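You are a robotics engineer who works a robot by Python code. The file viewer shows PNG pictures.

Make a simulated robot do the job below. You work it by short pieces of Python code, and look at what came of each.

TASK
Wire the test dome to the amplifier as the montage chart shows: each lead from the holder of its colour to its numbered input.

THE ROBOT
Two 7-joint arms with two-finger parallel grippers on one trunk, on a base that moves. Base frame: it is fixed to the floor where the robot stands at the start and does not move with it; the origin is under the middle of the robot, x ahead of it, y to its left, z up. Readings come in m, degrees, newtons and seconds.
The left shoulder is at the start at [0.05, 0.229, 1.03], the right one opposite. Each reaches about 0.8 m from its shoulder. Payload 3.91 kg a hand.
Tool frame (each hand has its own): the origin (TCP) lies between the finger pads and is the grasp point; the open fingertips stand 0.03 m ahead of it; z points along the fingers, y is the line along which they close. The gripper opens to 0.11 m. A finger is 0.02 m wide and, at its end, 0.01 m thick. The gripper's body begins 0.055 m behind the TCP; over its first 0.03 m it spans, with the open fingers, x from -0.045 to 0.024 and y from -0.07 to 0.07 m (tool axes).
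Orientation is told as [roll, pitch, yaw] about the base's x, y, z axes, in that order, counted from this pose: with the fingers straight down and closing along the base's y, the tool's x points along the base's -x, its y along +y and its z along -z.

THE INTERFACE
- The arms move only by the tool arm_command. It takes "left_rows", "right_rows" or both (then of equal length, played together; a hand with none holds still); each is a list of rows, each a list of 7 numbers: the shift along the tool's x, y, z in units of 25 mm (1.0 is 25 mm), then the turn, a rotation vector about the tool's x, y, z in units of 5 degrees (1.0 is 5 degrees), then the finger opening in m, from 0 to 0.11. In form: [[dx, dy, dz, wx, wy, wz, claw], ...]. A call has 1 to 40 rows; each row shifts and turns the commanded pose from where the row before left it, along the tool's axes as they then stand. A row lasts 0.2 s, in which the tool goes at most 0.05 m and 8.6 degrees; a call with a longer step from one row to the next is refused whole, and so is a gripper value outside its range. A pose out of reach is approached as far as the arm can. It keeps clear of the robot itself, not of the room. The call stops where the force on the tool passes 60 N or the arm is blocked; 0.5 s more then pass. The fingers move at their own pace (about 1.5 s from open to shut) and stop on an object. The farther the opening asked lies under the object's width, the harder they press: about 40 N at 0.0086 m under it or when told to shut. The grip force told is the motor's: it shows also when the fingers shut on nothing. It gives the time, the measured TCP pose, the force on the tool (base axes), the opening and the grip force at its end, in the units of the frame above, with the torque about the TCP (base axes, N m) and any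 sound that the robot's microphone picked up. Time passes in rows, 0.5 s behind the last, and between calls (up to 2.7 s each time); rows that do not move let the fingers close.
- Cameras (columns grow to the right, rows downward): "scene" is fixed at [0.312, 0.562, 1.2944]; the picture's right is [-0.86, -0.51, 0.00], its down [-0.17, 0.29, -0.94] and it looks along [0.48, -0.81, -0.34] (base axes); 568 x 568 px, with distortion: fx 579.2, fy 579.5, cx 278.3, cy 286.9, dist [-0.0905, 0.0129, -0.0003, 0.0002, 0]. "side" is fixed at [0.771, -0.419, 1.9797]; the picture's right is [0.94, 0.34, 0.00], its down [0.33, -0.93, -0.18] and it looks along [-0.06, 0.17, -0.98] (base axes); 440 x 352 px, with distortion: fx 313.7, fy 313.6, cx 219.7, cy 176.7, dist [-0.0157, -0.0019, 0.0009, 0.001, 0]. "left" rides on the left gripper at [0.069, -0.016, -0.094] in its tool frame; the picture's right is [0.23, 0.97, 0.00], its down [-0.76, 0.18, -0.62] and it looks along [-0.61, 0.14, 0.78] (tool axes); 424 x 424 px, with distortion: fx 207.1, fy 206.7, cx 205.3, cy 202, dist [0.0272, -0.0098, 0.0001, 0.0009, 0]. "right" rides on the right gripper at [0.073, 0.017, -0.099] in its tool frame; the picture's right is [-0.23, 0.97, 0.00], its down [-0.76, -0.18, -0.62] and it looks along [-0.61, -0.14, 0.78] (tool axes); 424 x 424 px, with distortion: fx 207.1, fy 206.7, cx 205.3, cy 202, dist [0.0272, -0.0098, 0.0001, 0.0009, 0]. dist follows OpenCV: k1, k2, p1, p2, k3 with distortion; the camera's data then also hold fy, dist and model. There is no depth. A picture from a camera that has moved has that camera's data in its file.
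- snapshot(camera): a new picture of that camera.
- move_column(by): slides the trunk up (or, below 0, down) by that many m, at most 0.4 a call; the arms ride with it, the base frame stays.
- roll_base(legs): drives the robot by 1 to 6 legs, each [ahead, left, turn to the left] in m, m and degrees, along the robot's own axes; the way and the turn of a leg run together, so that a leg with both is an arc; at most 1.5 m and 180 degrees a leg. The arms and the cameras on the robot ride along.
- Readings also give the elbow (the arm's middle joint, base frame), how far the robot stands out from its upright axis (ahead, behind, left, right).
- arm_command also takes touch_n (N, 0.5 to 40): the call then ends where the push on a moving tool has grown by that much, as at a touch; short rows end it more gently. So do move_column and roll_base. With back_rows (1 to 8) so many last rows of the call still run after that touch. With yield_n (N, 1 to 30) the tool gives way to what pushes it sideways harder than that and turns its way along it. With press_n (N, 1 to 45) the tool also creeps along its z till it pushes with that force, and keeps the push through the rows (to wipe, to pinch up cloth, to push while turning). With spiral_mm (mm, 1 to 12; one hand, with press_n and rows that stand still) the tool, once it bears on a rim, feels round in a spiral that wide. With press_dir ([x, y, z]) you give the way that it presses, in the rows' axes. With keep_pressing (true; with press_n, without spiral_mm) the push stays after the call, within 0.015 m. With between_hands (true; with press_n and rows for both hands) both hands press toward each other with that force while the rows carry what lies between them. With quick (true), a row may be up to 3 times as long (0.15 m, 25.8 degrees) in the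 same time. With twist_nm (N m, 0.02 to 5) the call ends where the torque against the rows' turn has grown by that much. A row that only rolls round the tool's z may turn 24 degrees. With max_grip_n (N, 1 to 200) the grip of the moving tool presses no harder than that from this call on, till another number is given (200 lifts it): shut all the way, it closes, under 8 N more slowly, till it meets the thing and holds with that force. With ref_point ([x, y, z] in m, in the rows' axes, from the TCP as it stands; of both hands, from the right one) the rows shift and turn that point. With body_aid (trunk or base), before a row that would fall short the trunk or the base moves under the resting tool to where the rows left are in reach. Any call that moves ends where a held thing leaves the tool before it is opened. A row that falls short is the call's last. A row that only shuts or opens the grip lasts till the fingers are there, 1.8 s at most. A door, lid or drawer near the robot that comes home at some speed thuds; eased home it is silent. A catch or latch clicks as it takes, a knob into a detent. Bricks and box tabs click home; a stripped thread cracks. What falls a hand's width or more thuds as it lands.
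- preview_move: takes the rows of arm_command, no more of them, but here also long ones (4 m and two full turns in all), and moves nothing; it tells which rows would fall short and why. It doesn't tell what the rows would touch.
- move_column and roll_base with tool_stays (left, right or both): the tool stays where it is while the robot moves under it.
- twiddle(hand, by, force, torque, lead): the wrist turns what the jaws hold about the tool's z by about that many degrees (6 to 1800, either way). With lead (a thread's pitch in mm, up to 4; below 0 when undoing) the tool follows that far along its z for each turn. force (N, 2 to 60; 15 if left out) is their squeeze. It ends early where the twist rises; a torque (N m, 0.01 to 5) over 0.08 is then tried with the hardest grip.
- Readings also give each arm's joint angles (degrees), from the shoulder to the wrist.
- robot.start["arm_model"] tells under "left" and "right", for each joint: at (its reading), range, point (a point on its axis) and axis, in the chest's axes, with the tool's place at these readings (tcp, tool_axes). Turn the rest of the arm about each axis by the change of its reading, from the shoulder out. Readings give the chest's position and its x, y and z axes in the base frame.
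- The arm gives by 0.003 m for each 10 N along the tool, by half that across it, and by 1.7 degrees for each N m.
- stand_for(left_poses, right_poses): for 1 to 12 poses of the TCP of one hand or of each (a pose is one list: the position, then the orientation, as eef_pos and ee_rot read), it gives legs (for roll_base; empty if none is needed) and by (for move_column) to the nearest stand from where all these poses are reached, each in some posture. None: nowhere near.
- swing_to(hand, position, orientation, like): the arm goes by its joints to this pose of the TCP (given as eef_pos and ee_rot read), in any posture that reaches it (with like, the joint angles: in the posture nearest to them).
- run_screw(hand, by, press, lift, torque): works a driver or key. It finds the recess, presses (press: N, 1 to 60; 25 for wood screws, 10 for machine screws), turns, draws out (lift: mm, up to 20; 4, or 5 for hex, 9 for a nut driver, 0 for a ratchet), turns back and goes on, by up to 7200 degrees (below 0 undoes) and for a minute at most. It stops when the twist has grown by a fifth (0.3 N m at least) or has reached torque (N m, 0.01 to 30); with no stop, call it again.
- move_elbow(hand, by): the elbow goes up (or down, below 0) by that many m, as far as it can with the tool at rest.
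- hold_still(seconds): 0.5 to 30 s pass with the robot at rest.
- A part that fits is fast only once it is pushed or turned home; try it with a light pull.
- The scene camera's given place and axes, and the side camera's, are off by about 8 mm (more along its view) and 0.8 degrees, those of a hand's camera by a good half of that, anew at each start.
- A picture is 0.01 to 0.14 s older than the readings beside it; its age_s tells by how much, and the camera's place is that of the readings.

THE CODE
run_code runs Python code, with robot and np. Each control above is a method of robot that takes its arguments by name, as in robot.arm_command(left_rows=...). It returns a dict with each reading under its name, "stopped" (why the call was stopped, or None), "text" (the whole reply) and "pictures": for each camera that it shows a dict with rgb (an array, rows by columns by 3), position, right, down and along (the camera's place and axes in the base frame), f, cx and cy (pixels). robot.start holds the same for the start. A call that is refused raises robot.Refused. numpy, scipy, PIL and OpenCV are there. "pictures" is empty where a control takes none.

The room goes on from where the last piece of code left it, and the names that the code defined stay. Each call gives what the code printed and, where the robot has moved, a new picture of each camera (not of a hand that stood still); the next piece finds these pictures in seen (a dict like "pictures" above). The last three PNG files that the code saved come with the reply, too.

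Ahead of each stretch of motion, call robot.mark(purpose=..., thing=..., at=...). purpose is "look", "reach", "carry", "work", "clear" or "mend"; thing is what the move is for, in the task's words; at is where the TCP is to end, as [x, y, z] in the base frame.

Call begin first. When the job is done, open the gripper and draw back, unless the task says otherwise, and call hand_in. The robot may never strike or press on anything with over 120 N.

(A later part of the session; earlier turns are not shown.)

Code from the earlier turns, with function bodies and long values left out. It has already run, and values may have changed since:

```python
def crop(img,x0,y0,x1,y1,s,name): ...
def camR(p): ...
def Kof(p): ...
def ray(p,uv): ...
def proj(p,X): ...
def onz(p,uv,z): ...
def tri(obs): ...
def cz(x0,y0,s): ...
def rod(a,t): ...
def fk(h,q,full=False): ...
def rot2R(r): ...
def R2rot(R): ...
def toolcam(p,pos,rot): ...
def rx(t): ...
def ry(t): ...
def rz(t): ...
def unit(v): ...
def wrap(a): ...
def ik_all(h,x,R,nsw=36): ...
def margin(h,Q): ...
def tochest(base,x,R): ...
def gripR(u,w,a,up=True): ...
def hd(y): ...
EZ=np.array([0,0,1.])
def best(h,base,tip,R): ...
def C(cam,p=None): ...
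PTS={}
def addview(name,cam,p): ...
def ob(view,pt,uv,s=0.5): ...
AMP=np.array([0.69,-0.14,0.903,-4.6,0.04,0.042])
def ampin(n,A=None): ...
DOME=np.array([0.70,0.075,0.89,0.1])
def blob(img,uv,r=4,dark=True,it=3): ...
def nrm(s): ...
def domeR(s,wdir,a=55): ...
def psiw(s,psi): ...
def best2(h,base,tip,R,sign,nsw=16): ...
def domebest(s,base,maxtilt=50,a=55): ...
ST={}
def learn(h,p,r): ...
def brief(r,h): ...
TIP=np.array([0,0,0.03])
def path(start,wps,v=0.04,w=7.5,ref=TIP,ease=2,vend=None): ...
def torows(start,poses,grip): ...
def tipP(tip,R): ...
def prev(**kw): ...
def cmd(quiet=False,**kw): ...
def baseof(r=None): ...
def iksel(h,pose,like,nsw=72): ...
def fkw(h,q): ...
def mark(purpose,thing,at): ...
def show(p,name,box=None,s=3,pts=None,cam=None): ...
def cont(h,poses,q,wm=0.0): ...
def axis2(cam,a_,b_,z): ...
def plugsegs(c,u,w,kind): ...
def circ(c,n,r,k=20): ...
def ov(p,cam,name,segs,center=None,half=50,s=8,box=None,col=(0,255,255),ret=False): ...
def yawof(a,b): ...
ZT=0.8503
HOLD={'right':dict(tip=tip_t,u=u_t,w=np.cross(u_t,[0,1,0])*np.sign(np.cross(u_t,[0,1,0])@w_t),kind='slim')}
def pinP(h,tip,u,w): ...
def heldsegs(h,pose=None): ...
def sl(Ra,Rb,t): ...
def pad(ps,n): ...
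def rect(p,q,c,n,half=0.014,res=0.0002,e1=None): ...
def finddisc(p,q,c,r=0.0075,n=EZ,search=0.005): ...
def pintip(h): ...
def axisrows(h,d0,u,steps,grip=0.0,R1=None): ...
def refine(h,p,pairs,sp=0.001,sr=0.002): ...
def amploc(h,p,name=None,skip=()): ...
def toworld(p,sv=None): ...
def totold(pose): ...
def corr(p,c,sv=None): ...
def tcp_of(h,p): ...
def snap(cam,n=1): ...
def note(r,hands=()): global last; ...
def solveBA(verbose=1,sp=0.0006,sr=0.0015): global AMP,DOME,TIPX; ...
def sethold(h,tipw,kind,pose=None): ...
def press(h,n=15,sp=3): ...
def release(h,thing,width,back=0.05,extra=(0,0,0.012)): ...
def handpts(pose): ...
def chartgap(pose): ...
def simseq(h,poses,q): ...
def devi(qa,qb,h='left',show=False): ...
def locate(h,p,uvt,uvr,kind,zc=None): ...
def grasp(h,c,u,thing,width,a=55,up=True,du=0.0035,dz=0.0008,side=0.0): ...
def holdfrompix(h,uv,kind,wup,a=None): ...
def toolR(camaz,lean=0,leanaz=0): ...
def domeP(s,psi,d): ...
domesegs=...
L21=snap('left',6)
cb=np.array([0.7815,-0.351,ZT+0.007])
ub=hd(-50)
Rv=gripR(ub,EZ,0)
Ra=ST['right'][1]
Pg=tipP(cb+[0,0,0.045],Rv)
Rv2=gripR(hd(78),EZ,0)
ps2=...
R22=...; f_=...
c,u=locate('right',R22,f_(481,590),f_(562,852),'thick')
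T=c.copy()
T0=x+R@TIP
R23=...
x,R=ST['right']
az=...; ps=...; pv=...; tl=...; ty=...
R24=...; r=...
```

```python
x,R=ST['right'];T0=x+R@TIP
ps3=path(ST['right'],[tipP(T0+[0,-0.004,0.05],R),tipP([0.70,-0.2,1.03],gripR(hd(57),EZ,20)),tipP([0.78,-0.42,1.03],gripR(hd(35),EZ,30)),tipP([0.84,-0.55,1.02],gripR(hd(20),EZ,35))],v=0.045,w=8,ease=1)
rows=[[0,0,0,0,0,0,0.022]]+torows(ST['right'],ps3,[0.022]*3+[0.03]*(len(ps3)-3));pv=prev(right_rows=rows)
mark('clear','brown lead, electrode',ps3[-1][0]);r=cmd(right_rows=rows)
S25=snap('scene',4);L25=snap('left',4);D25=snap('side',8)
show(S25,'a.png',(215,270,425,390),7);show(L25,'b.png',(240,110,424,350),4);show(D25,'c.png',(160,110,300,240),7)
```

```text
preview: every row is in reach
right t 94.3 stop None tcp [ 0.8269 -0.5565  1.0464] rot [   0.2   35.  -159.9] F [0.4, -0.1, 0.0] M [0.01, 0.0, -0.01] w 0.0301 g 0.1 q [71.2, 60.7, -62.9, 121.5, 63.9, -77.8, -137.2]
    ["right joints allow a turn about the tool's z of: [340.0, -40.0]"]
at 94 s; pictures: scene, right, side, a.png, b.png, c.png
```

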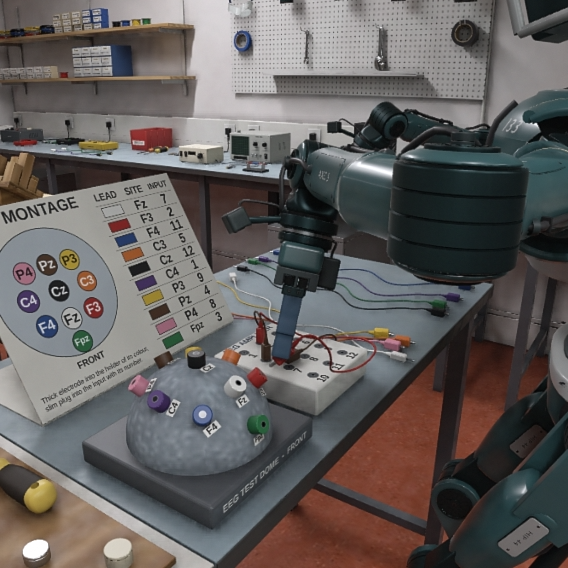

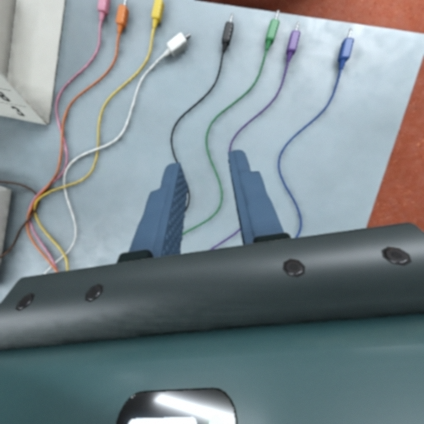

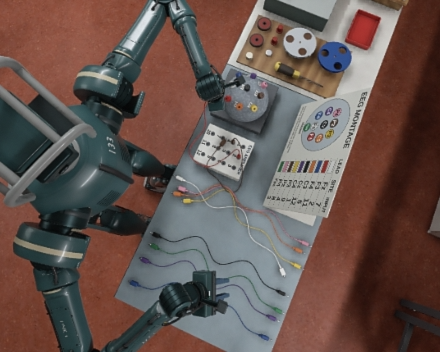

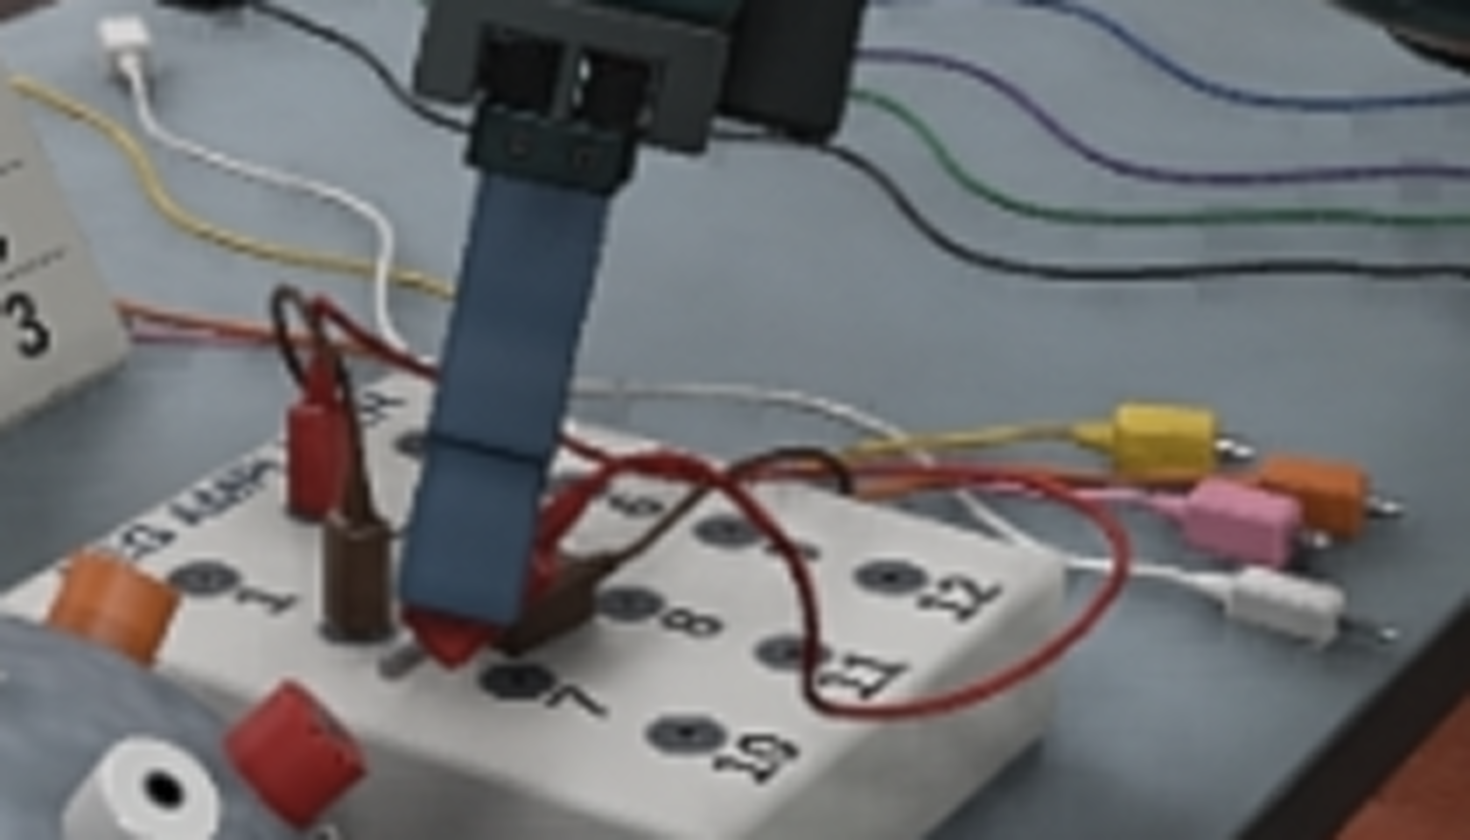

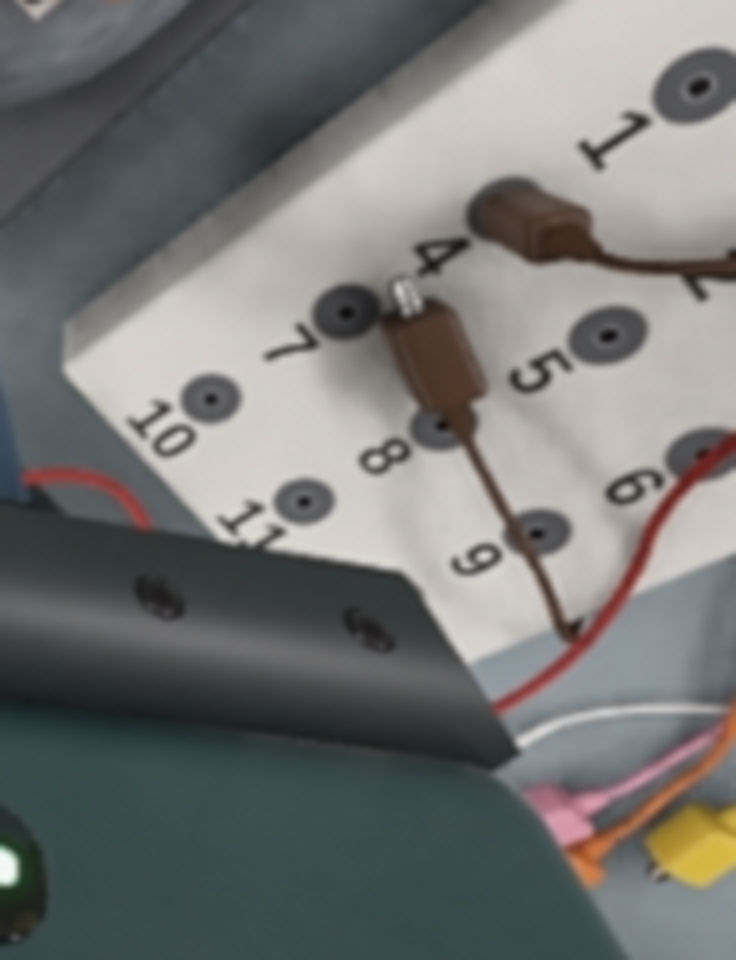

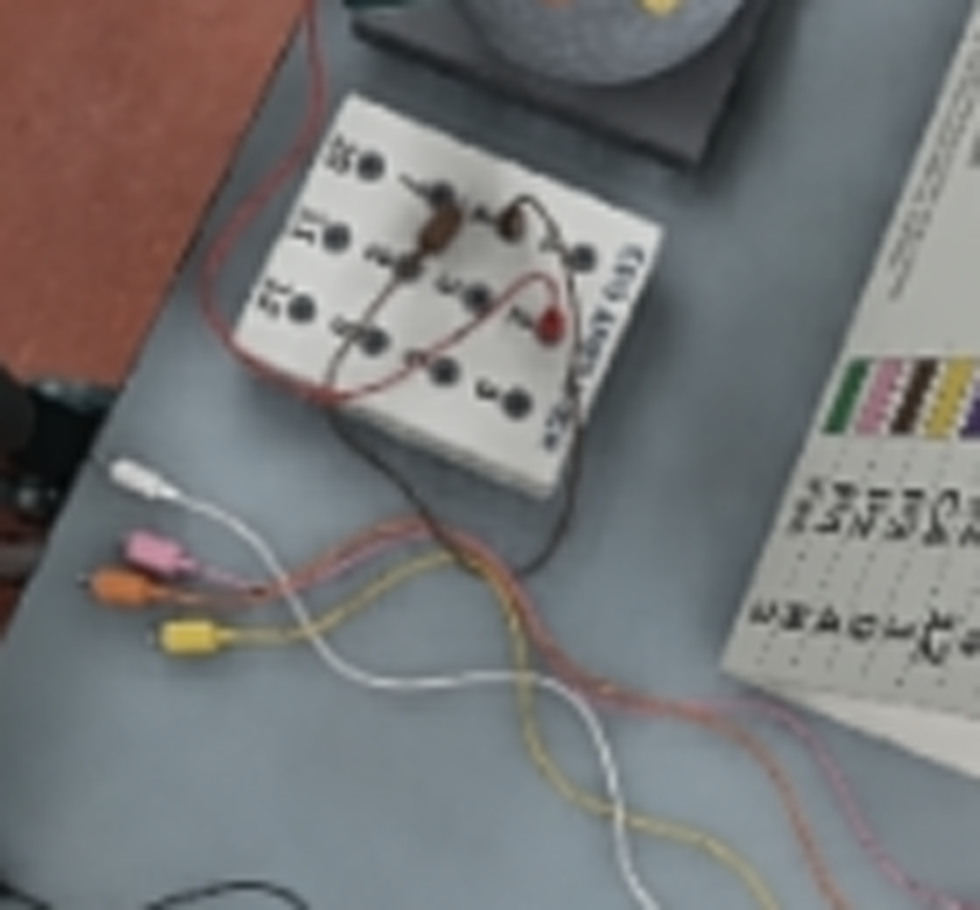

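```python
ST['left']=tcp_of('left',L25);Ra=ST['left'][1]
wl=[domeP('F3',-22,0.04),tipP([0.64,-0.07,1.10],toolR(45,20,0)),tipP([0.73,-0.18,1.21],toolR(85,30,-10)),tipP([0.85,-0.17,1.21],toolR(125,35,-10)),tipP([0.875,-0.05,1.15],toolR(135,30,0))]
pl=path(ST['left'],wl,v=0.04,w=8);rl=torows(ST['left'],pl,0.0);print(len(rl),min(chartgap(p) for p in pl));pv=prev(left_rows=rl)
if 'every row' in pv['text']:
    mark('mend','red lead, lifted off brown',pl[-1][0]);r=cmd(left_rows=rl)
    S26=snap('scene',3);D26=snap('side',6);show(S26,'a.png',(120,140,425,420),4);show(D26,'c.png',(160,90,310,240),7)
```

```text
21 0.15233642478896053
preview: every row is in reach
left t 99.1 stop None tcp [ 0.8584 -0.0548  1.1717] rot [ 22.3 -20.9 -49.5] F [0.5, 0.5, -0.2] M [0.01, 0.0, 0.0] w 0.0138 g 40.5 q [118.9, 52.6, -101.2, 94.3, 90.3, -76.1, -7.8]
    ["left joints allow a turn about the tool's z of: [160.0, -180.0]"]
at 99 s; pictures: scene, left, side, a.png, c.png
```

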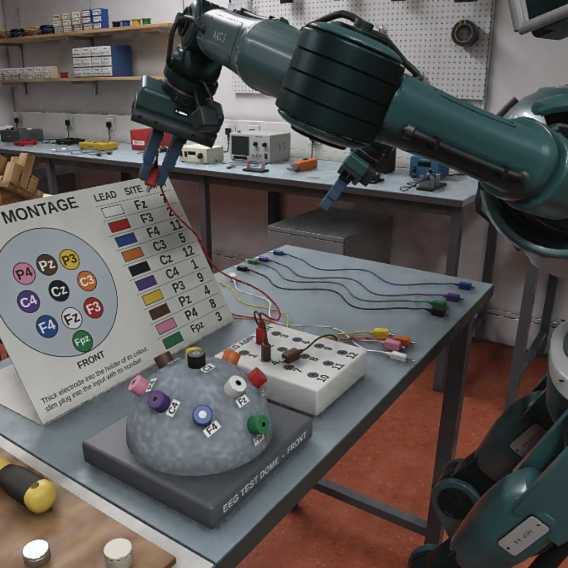

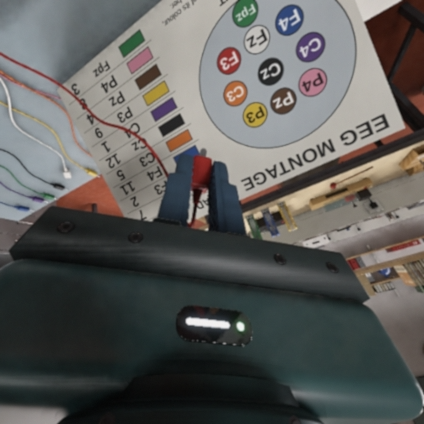

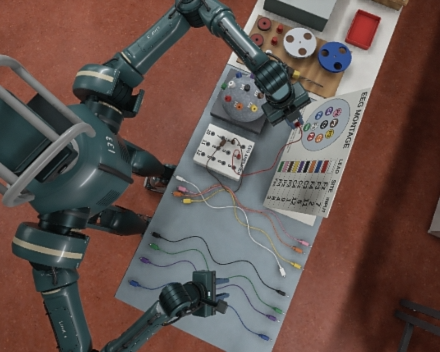

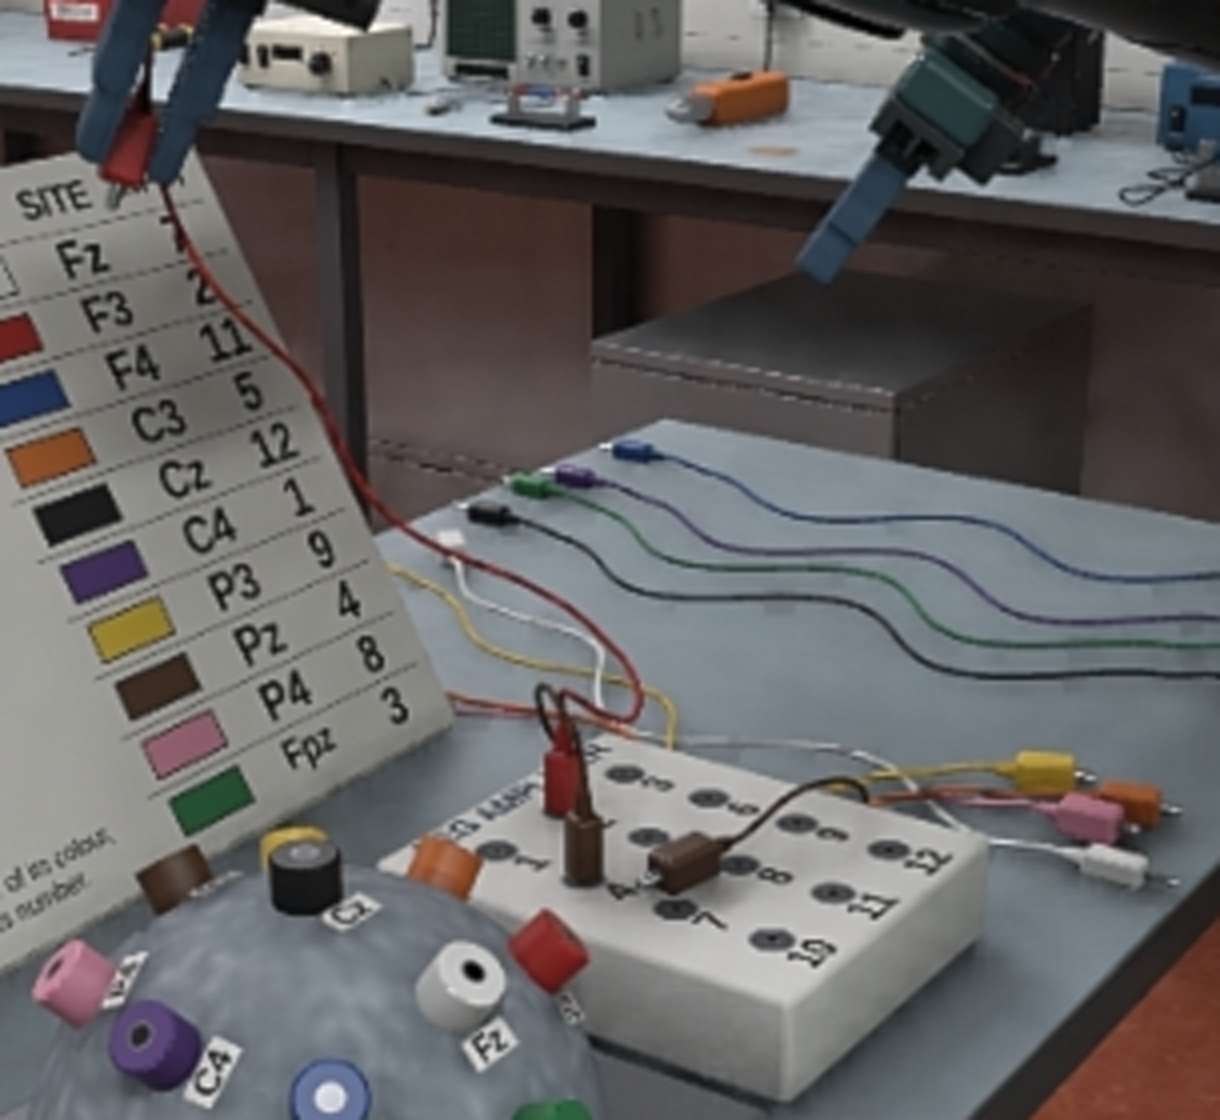

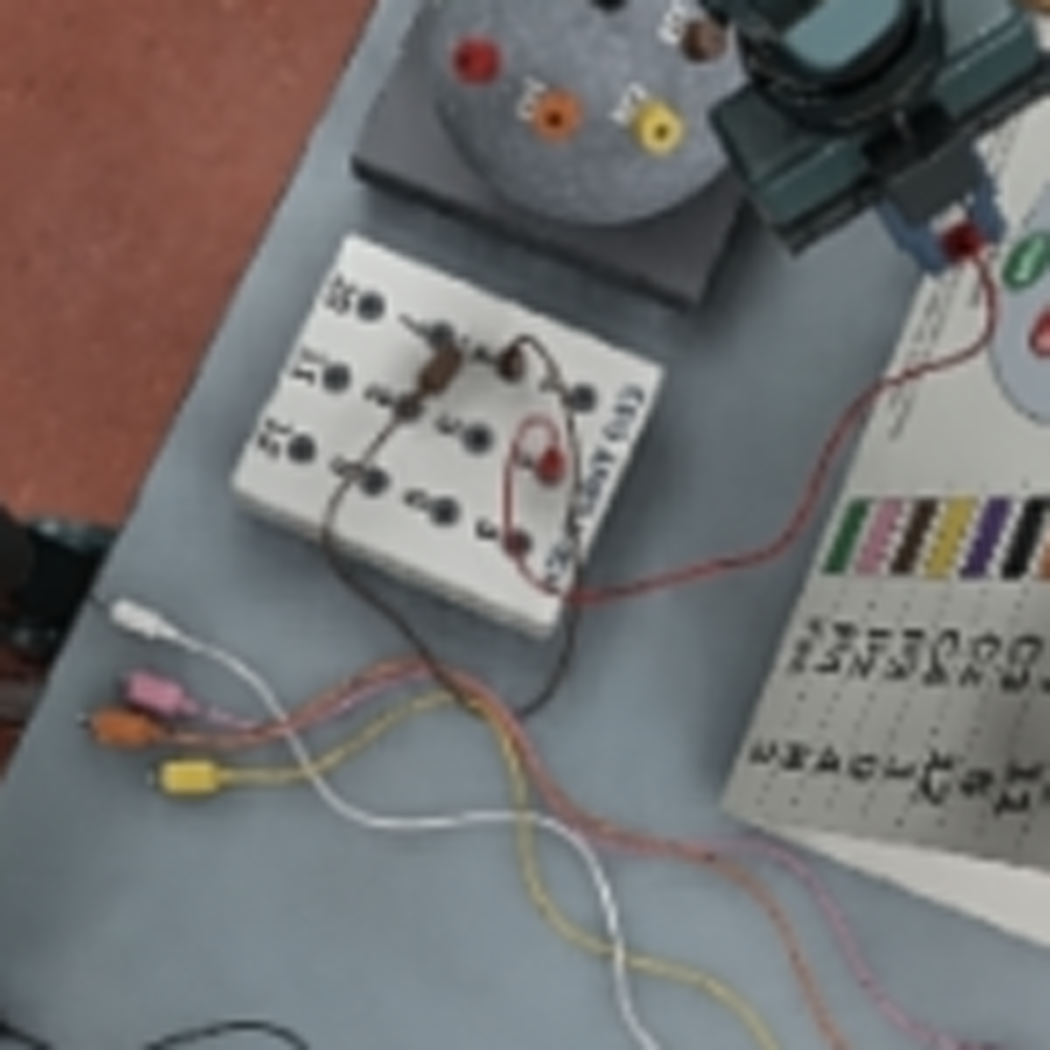

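```python
Pe=domeP('F3',-22,0.009)
wl=[tipP([0.86,0.04,1.06],toolR(125,22,10)),tipP([0.83,0.0,0.99],toolR(100,15,10)),tipP([0.74,-0.04,1.02],toolR(65,12,10)),tipP([0.65,-0.025,1.025],toolR(35,16,10)),domeP('F3',-22,0.035),Pe]
pl=path(ST['left'],wl,v=0.035,w=8);rl=torows(ST['left'],pl,0.0);print(len(rl),min(chartgap(p) for p in pl));pv=prev(left_rows=rl)
def domegap(pose,h='left'):
    x,R=pose;P=np.vstack([handpts(pose),x+R@HOLD[h]['tip']]);return (np.linalg.norm(P-DOME[:3],axis=1)-DOME[3]).min()
print([round(domegap(p),3) for p in pl])
if 'every row' in pv['text']:
    mark('carry','red lead, electrode to holder F3',Pe[0]);r=cmd(left_rows=rl)
    L27=snap('left',4);S27=snap('scene',4);D27=snap('side',5)
    print('pin-hole',((pintip('left')-PTS['F3'])*1000).round(1))
    f_=ov(L27,'left','a.png',domesegs(),box=(110,40,310,230),s=6);ov(S27,'scene','b.png',heldsegs('left'),box=(190,270,390,420),s=6);show(D27,'c.png',(160,90,310,240),6)
```

```text
21 0.10122326227270305
preview: every row is in reach
[np.float64(0.221), np.float64(0.203), np.float64(0.176), np.float64(0.146), np.float64(0.117), np.float64(0.094), np.float64(0.076), np.float64(0.067), np.float64(0.064), np.float64(0.065), np.float64(0.068), np.float64(0.07), np.float64(0.068), np.float64(0.066), np.float64(0.066), np.float64(0.066), np.float64(0.063), np.float64(0.054), np.float64(0.04), np.float64(0.021), np.float64(0.009)]
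left t 103.8 stop None tcp [0.6194 0.0133 1.0022] rot [ -16.8   10.5 -156.2] F [0.2, 0.4, -0.2] M [-0.02, 0.0, 0.01] w 0.0138 g 39.8 q [112.2, 79.4, -114.1, 135.0, 76.7, -98.9, -105.2]
    ["left joints allow a turn about the tool's z of: [60.0, -270.0]"]
pin-hole [-4.9 -2.9  9. ]
a.png box (110, 40, 310, 230) s 6
b.png box (190, 270, 390, 420) s 6
at 104 s; pictures: scene, left, side, a.png, b.png, c.png
```

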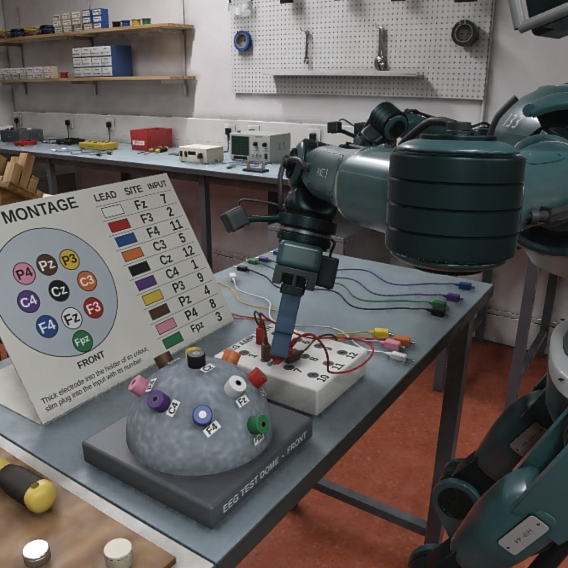

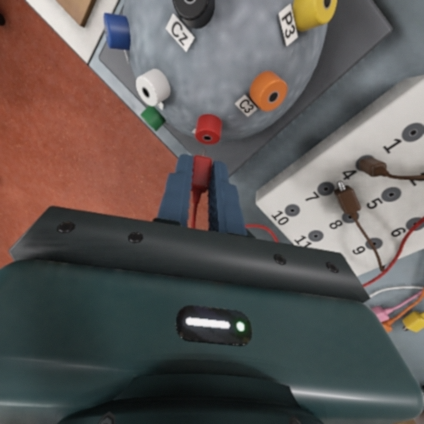

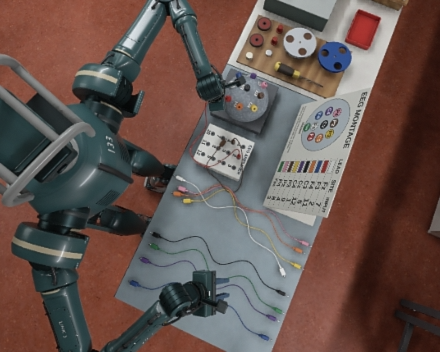

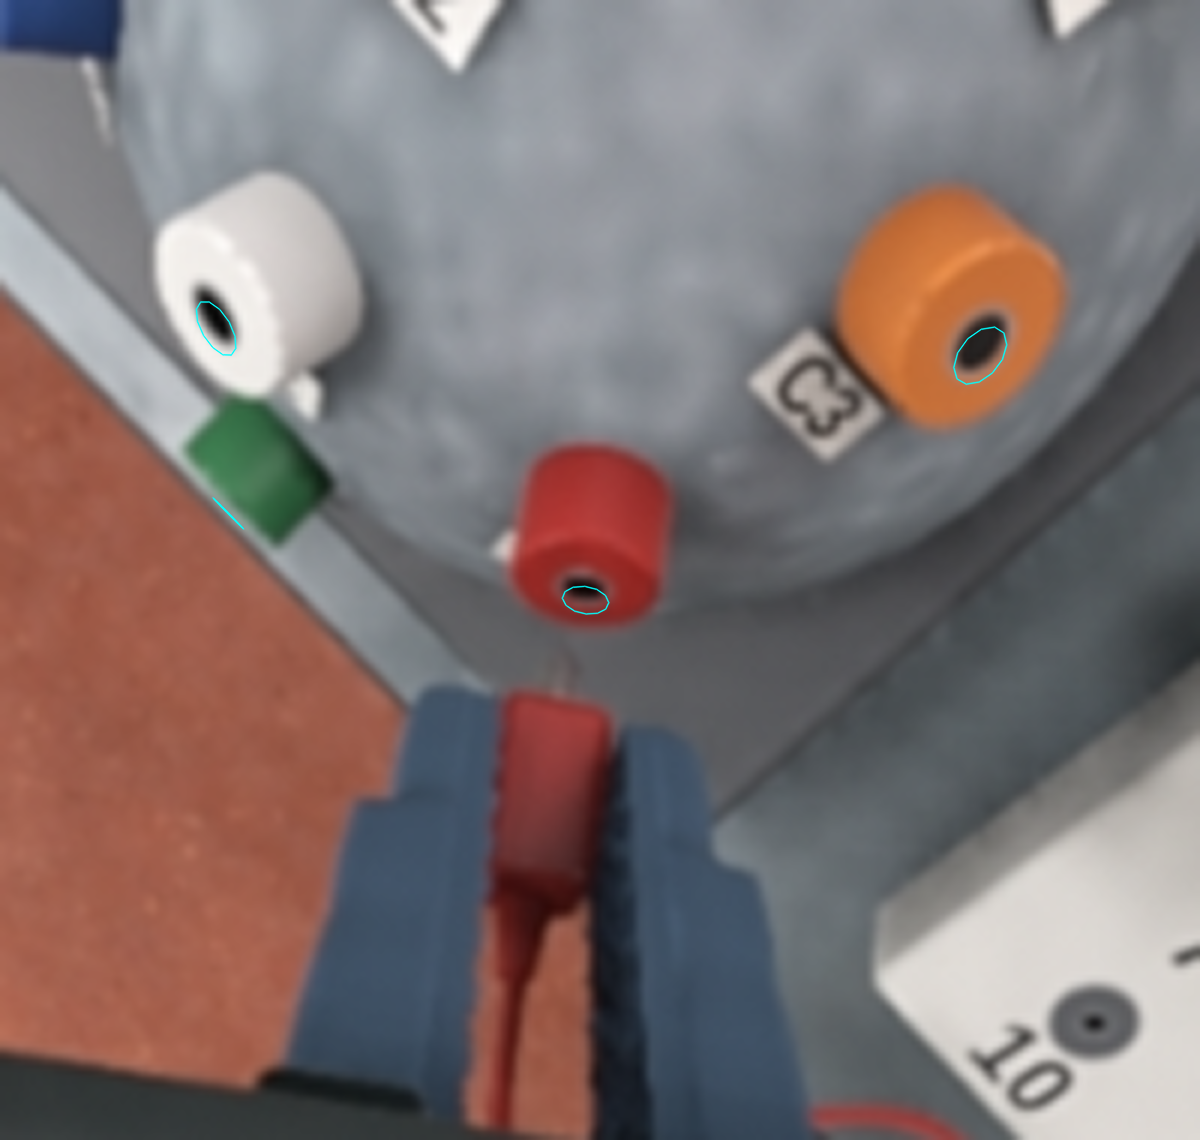

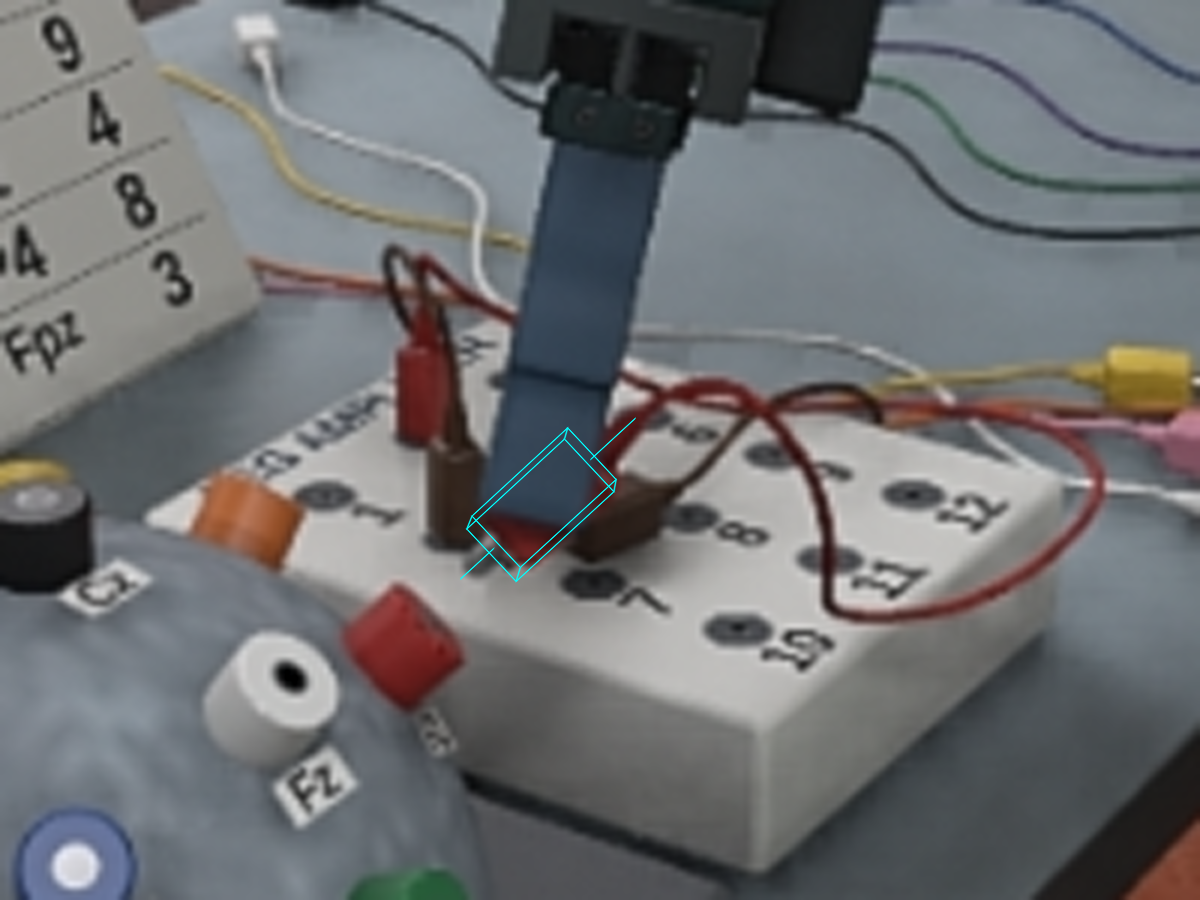

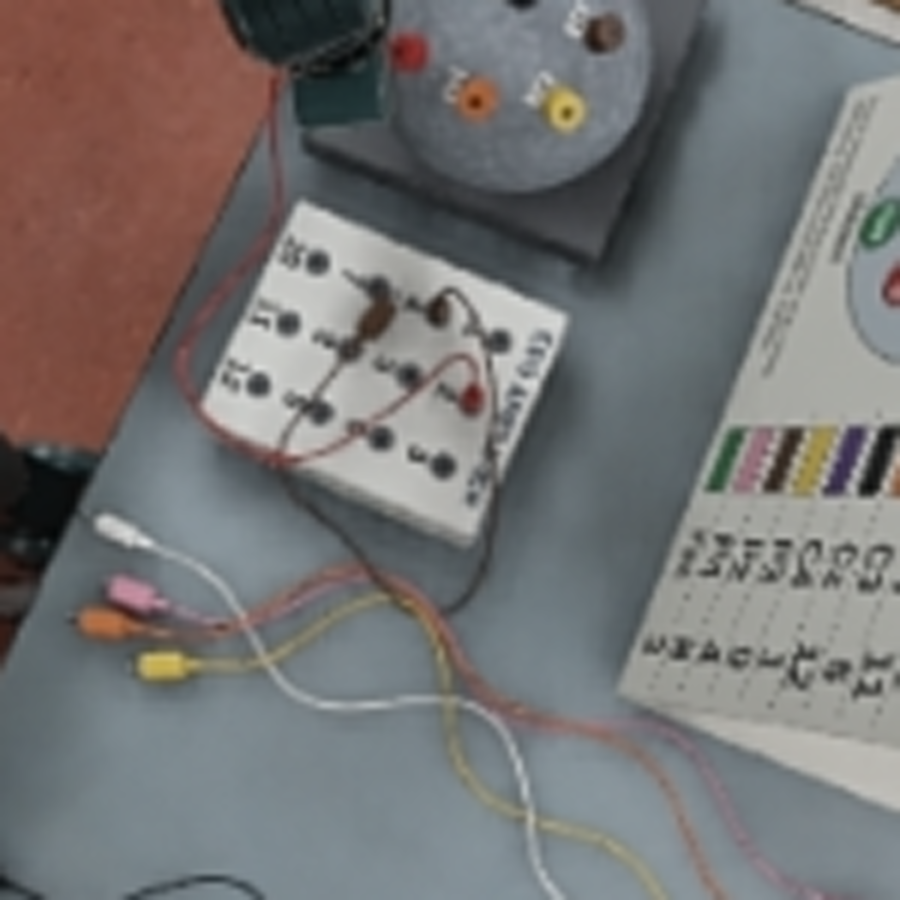

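```python
def discs_dome(h,p,obs,name=None,amp=True):
    """refine the hand pose from holder holes (and input discs); obs: {site:uv}"""
    pr=[(PTS[s],np.array(uv),0.3) for s,uv in obs.items()];q=C(h,p);got=[]
    if amp:
        for i in range(1,13):
            uv=proj(q,ampin(i))[0]
            if ((ampin(i)-q['position'])@camR(q))[2]>0.02 and 3<uv[0]<421 and 3<uv[1]<260:
                o=finddisc(p,q,ampin(i),r=0.0078,search=0.004)
                if o is not None and o[3]>=36 and o[4]<0.25 and abs(o[2]-0.0078)<0.0004: pr.append((ampin(i),o[0],0.3));got.append((i,o[0]))
    p2,d,e=refine(h,p,pr);ST[h]=tcp_of(h,p2);print('discs',[g[0] for g in got],'corr',(d[:3]*1000).round(1),np.degrees(d[3:]).round(2),'rms',round(e,2))
    if name:
        addview(name,h,p)
        for s,uv in obs.items(): ob(name,s,uv,0.25)
        for i,uv in got: ob(name,'in%d'%i,uv,0.25)
    return p2
o6=cz(110,40,6)
discs_dome('left',L21,{'F3':o6(586,578),'C3':o6(991,331),'Fz':o6(214,297)},'L21')
discs_dome('left',L27,{'F3':o6(583,587),'C3':o6(981,343),'Fz':o6(214,315)},'L27')
amploc('right',R23,'R23');amploc('right',R24,'R24')
dd=solveBA(1)
p2=discs_dome('left',L27,{'F3':o6(583,587),'C3':o6(981,343),'Fz':o6(214,315)})
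q=C('left',p2);f_=ov(p2,'left','a.png',[],box=(310,160,400,280),s=8)
ST['right']=tcp_of('right',snap('right'))
```

```text
discs [5, 7, 8, 9, 10, 11] corr [ 0.6 -0.1  0.9] [ 0.04 -0.17 -0.02] rms 0.2
discs [5, 10, 11] corr [0.2 1.1 0.5] [-0.07 -0.04 -0.01] rms 0.17
discs [1, 3, 5, 7, 10, 11] corr mm [ 0.2 -0.7 -0.6] [ 0.04 -0.05 -0.02] rms 0.15
discs [1, 3, 10] corr mm [ 0.8  0.2 -0.6] [ 0.02 -0.02 -0.  ] rms 0.1
scene [ 5.5  8.4 13. ] [-0.36  0.3   0.03] sd [1.4 1.4 2. ] [0.08 0.08 0.11]
side [-2.9 -2.  -2. ] [ 0.41  0.36 -0.27] sd [5.5 5.  1.6] [0.25 0.28 0.08]
left [  2.8   4.8 -17.4] [0.16 0.18 0.04] sd [0.4 0.6 0.6] [0.09 0.07 0.07]
right [-0.9  0.5  8.6] [ 0.01  0.12 -0.25] sd [0.3 0.5 0.5] [0.08 0.08 0.06]
amp [ 0.6833 -0.1306  0.8957 -4.2773  0.0399  0.0419] dome [0.6916 0.0864 0.8839 0.1022] [0.0006 0.0007 0.0013 0.0009] tip [0.0087 0.0011 0.0294] cost 71.0
stands {0: array([-2. ,  0.1,  3. ]), 2: array([-0.4, -0.6,  1.4]), 3: array([-0.3, -0.8,  1.1])}
worst [('RT', '@Rb', array([-0.49,  2.25])), ('LT', '@Lb', array([-0.76,  1.19])), ('RT', '@Lb2', array([-0.59, -1.26])), ('RT', '@Ra', array([-0.43,  1.1 ])), ('RT', '@Lb', array([ 0.17, -1.14]))]
discs [5, 9, 10, 11] corr [-0.1  1.   0.1] [-0.06  0.    0.01] rms 0.1
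a.png box (310, 160, 400, 280) s 8
at 104 s; pictures: a.png
```

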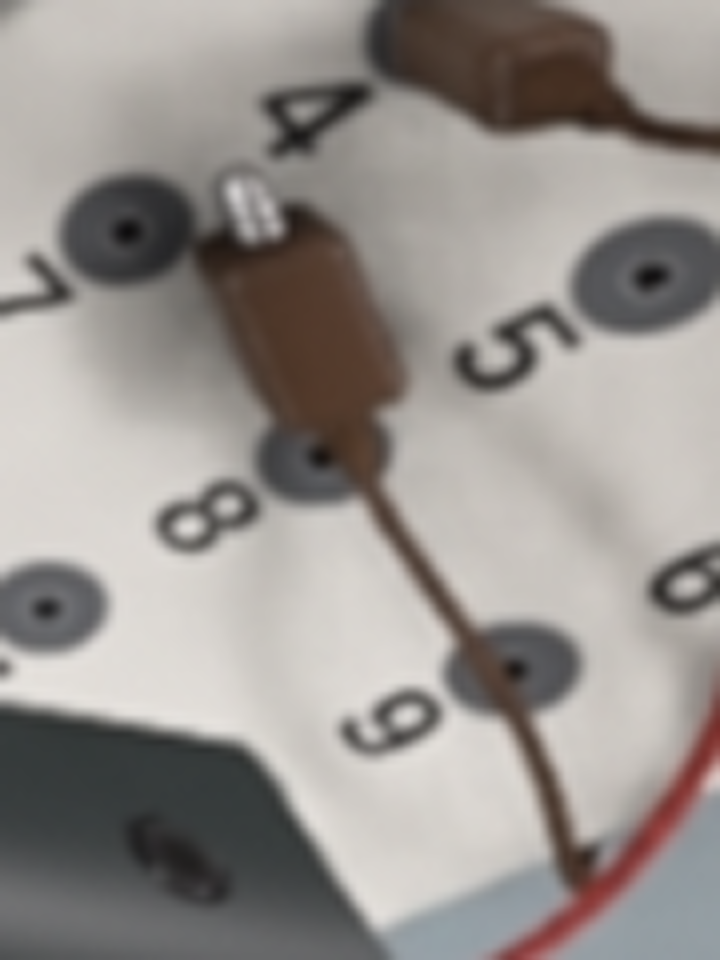

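```python
cb,ub=locate('left',p2,f_(240,178),f_(366,478),'thick',zc=AMP[2]+0.007)
wl=[domeP('F3',-22,0.04),tipP([0.65,-0.05,1.11],toolR(45,20,0)),tipP([0.76,-0.09,1.19],toolR(85,28,0)),tipP([0.87,-0.04,1.17],toolR(115,30,0))]
pl=path(ST['left'],wl,v=0.04,w=8)
Rt=gripR(ub,EZ,15);Pg=tipP(cb-0.008*ub+[0,0,0.04],Rt)
pr=[ST['right']]*6+path(ST['right'],[tipP([0.76,-0.38,1.04],gripR(hd(40),EZ,30)),tipP([0.685,-0.18,1.0],gripR(hd(65),EZ,20)),Pg],v=0.04,w=8)
n=max(len(pl),len(pr));rl=torows(ST['left'],pad(pl,n),0.0);rr=torows(ST['right'],pad(pr,n),0.026);print(len(pl),len(pr))
print([round(np.linalg.norm(handpts(a)[:,None]-handpts(b)[None],axis=2).min(),2) for a,b in zip(pad(pl,n),pad(pr,n))])
pv=prev(left_rows=rl,right_rows=rr)
if 'every row' in pv['text']:
    mark('mend','brown lead, electrode out from under red',Pg[0]);r=cmd(left_rows=rl,right_rows=rr)
    R28=snap('right',3);S28=snap('scene',3);p2=amploc('right',R28,'R28')
    f_=ov(p2,'right','a.png',plugsegs(cb,ub,EZ,'thick'),box=(90,40,350,260),s=4);show(S28,'b.png',(120,140,425,420),4)
```

```text
centre [ 0.6731 -0.1074  0.9027] yaw 71.4 length 45.7 of 47.0
16 21
[np.float64(0.45), np.float64(0.45), np.float64(0.44), np.float64(0.44), np.float64(0.43), np.float64(0.43), np.float64(0.41), np.float64(0.38), np.float64(0.35), np.float64(0.3), np.float64(0.26), np.float64(0.22), np.float64(0.2), np.float64(0.18), np.float64(0.17), np.float64(0.16), np.float64(0.13), np.float64(0.11), np.float64(0.12), np.float64(0.13), np.float64(0.13)]
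preview: every row is in reach
left t 108.5 stop None tcp [ 0.8533 -0.0385  1.197 ] rot [ 27.7 -12.  -68.1] F [-0.6, -0.7, 0.5] M [0.01, -0.03, -0.01] w 0.0138 g 40.4 q [122.5, 52.9, -102.2, 91.5, 93.0, -78.4, -31.2]
    ["left joints allow a turn about the tool's z of: [140.0, -200.0]", "right joints allow a turn about the tool's z of: [180.0, -20.0]"]
right t 108.5 stop None tcp [ 0.6671 -0.121   0.9722] rot [  -0.    14.9 -108.6] F [-0.1, 0.0, -0.8] M [-0.03, -0.01, 0.0] w 0.0257 g 0.0 q [78.3, -16.8, -83.3, 76.9, 70.3, -83.7, -154.6]
    ["left joints allow a turn about the tool's z of: [140.0, -200.0]", "right joints allow a turn about the tool's z of: [180.0, -20.0]"]
discs [1, 3, 5, 6, 10, 12] corr mm [-0.2 -0.2  0.6] [ 0.   -0.03 -0.02] rms 0.08
a.png box (90, 40, 350, 260) s 4
at 108 s; pictures: scene, right, left, side, a.png, b.png
```

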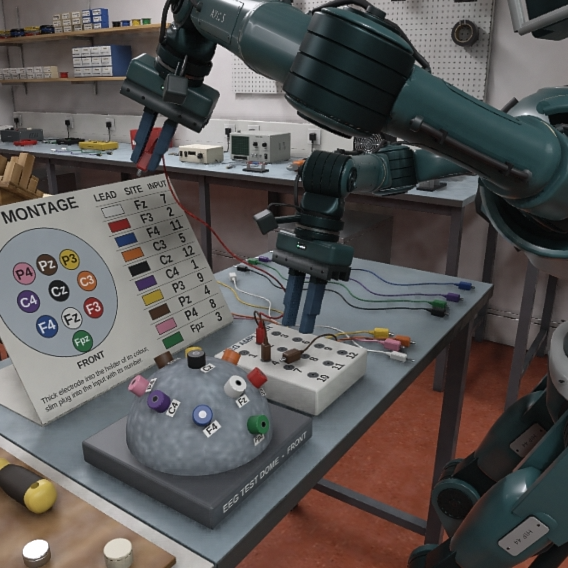

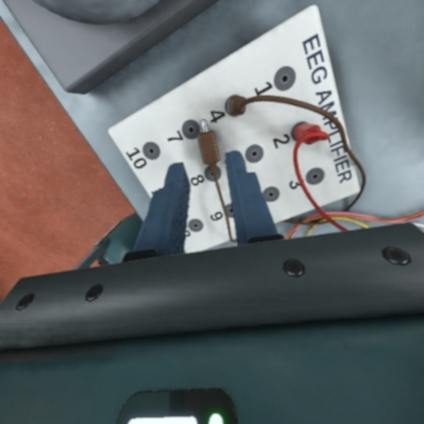

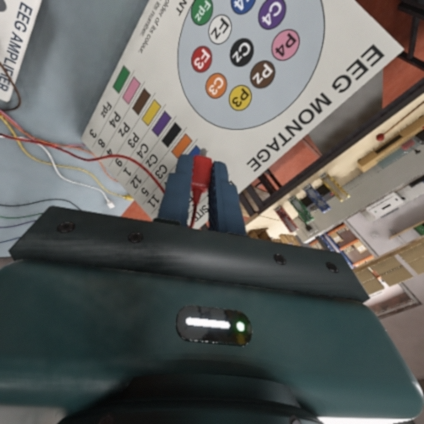

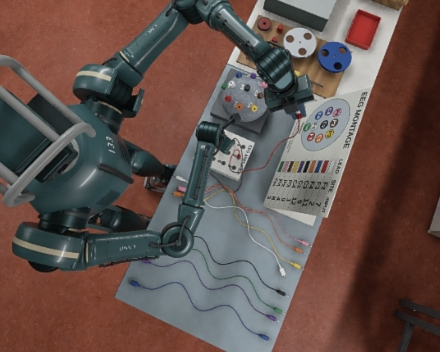

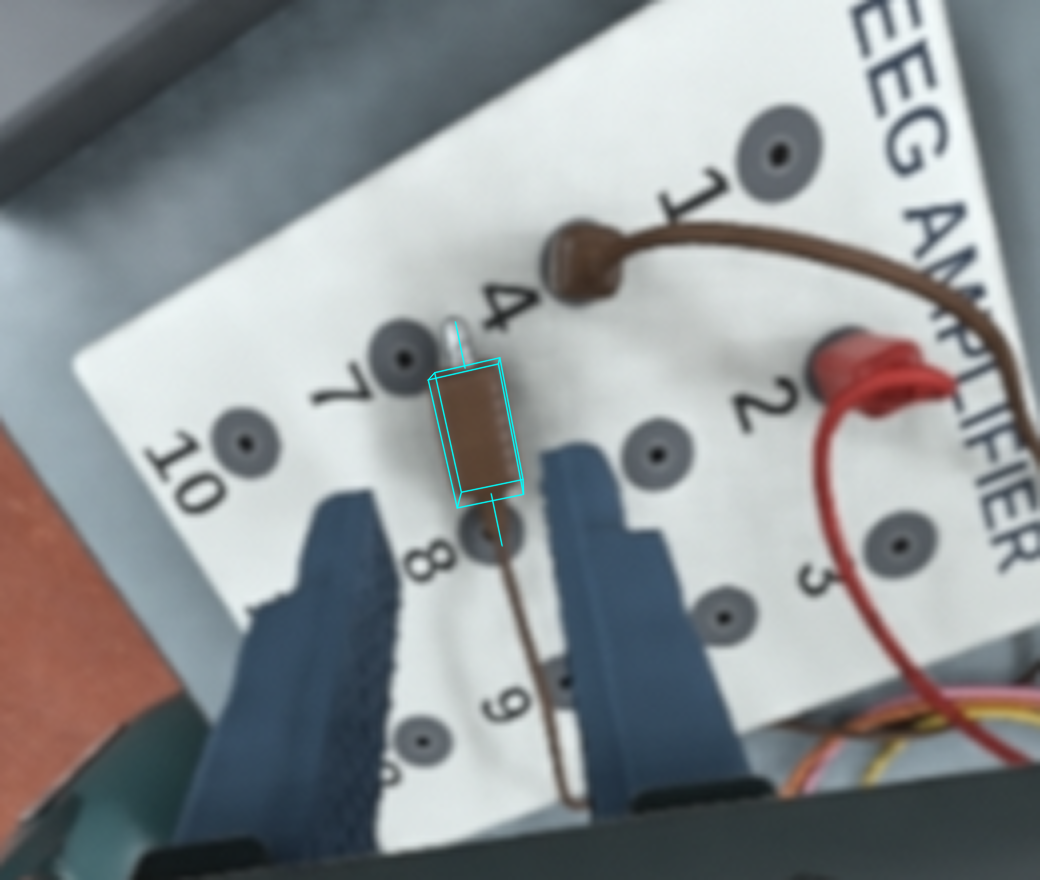

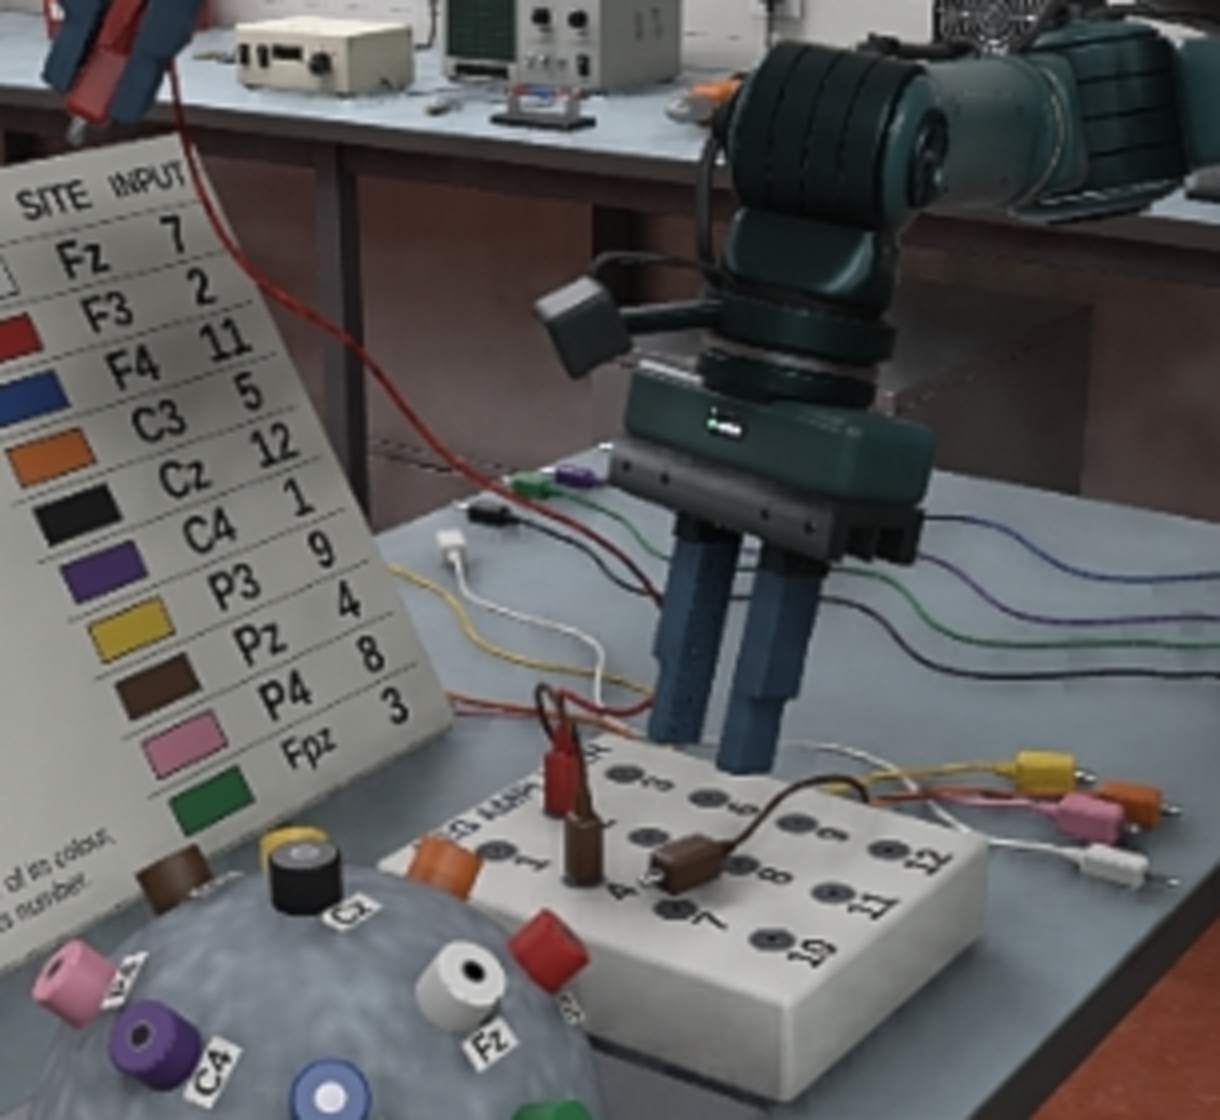

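```python
R=gripR(ub,EZ,15);T=cb.copy();T[2]=AMP[2]+0.0045
ps=path(ST['right'],[tipP(T+[0,0,0.008],R)],v=0.016,ease=1)+[tipP(T+[0,0,0.003],R),tipP(T,R)]
mark('mend','brown lead, electrode out from under red',ps[-1][0]);r=cmd(right_rows=torows(ST['right'],ps,0.026)+[[0,0,0,0,0,0,0.0]]*2)
x,R=ST['right'];T0=x+R@TIP;print((T0-T)*1000)
if 0.012<r['right_width']<0.016:
    Te=np.array([0.782,-0.462,ZT+(T0[2]-AMP[2])+0.0005]);Re=gripR(hd(-88),EZ,15)
    ps=path(ST['right'],[tipP(T0+[-0.002,-0.006,0.035],R),tipP([0.66,-0.19,1.0],gripR(hd(55),EZ,15)),tipP([0.675,-0.30,1.02],gripR(hd(10),EZ,15)),tipP([0.74,-0.41,0.96],gripR(hd(-55),EZ,15)),tipP(Te+[-0.003,0.006,0.03],Re),tipP(Te+[0,0,0.006],Re)],v=0.035,w=8)+[tipP(Te+[0,0,0.002],Re),tipP(Te,Re)]
    rows=torows(ST['right'],ps,0.0);print(len(rows));pv=prev(right_rows=rows)
    if 'every row' in pv['text']:
        mark('mend','brown lead, electrode back beside the other cables',ps[-1][0]);r=cmd(right_rows=rows);x,R=ST['right'];print((x+R@TIP-Te)*1000)
        S29=snap('scene',3);D29=snap('side',5);show(S29,'a.png',(200,240,425,390),6);show(D29,'c.png',(160,130,310,290),6)
```

```text
right t 110.9 stop None tcp [ 0.6694 -0.1155  0.9301] rot [  -0.1   14.9 -108.7] F [-0.2, -0.8, 1.2] M [0.02, 0.03, -0.01] w 0.0137 g 39.8 q [74.4, -17.7, -86.9, 73.3, 67.5, -79.5, -156.0]
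    ["right joints allow a turn about the tool's z of: [160.0, -20.0]"]
[-1.2468 -0.7678  0.9087]
27
preview: every row is in reach
right t 116.5 stop None tcp [ 0.7827 -0.4556  0.885 ] rot [-0.2 14.7 92.4] F [-0.4, -0.8, 3.1] M [-0.04, 0.04, -0.02] w 0.0138 g 39.4 q [81.9, 24.6, -100.0, 93.8, 77.1, -91.3, -16.5]
    ["right joints allow a turn about the tool's z of: [200.0, -150.0]"]
[ 1.1026 -1.2379 -0.2758]
at 117 s; pictures: scene, right, side, a.png, c.png
```

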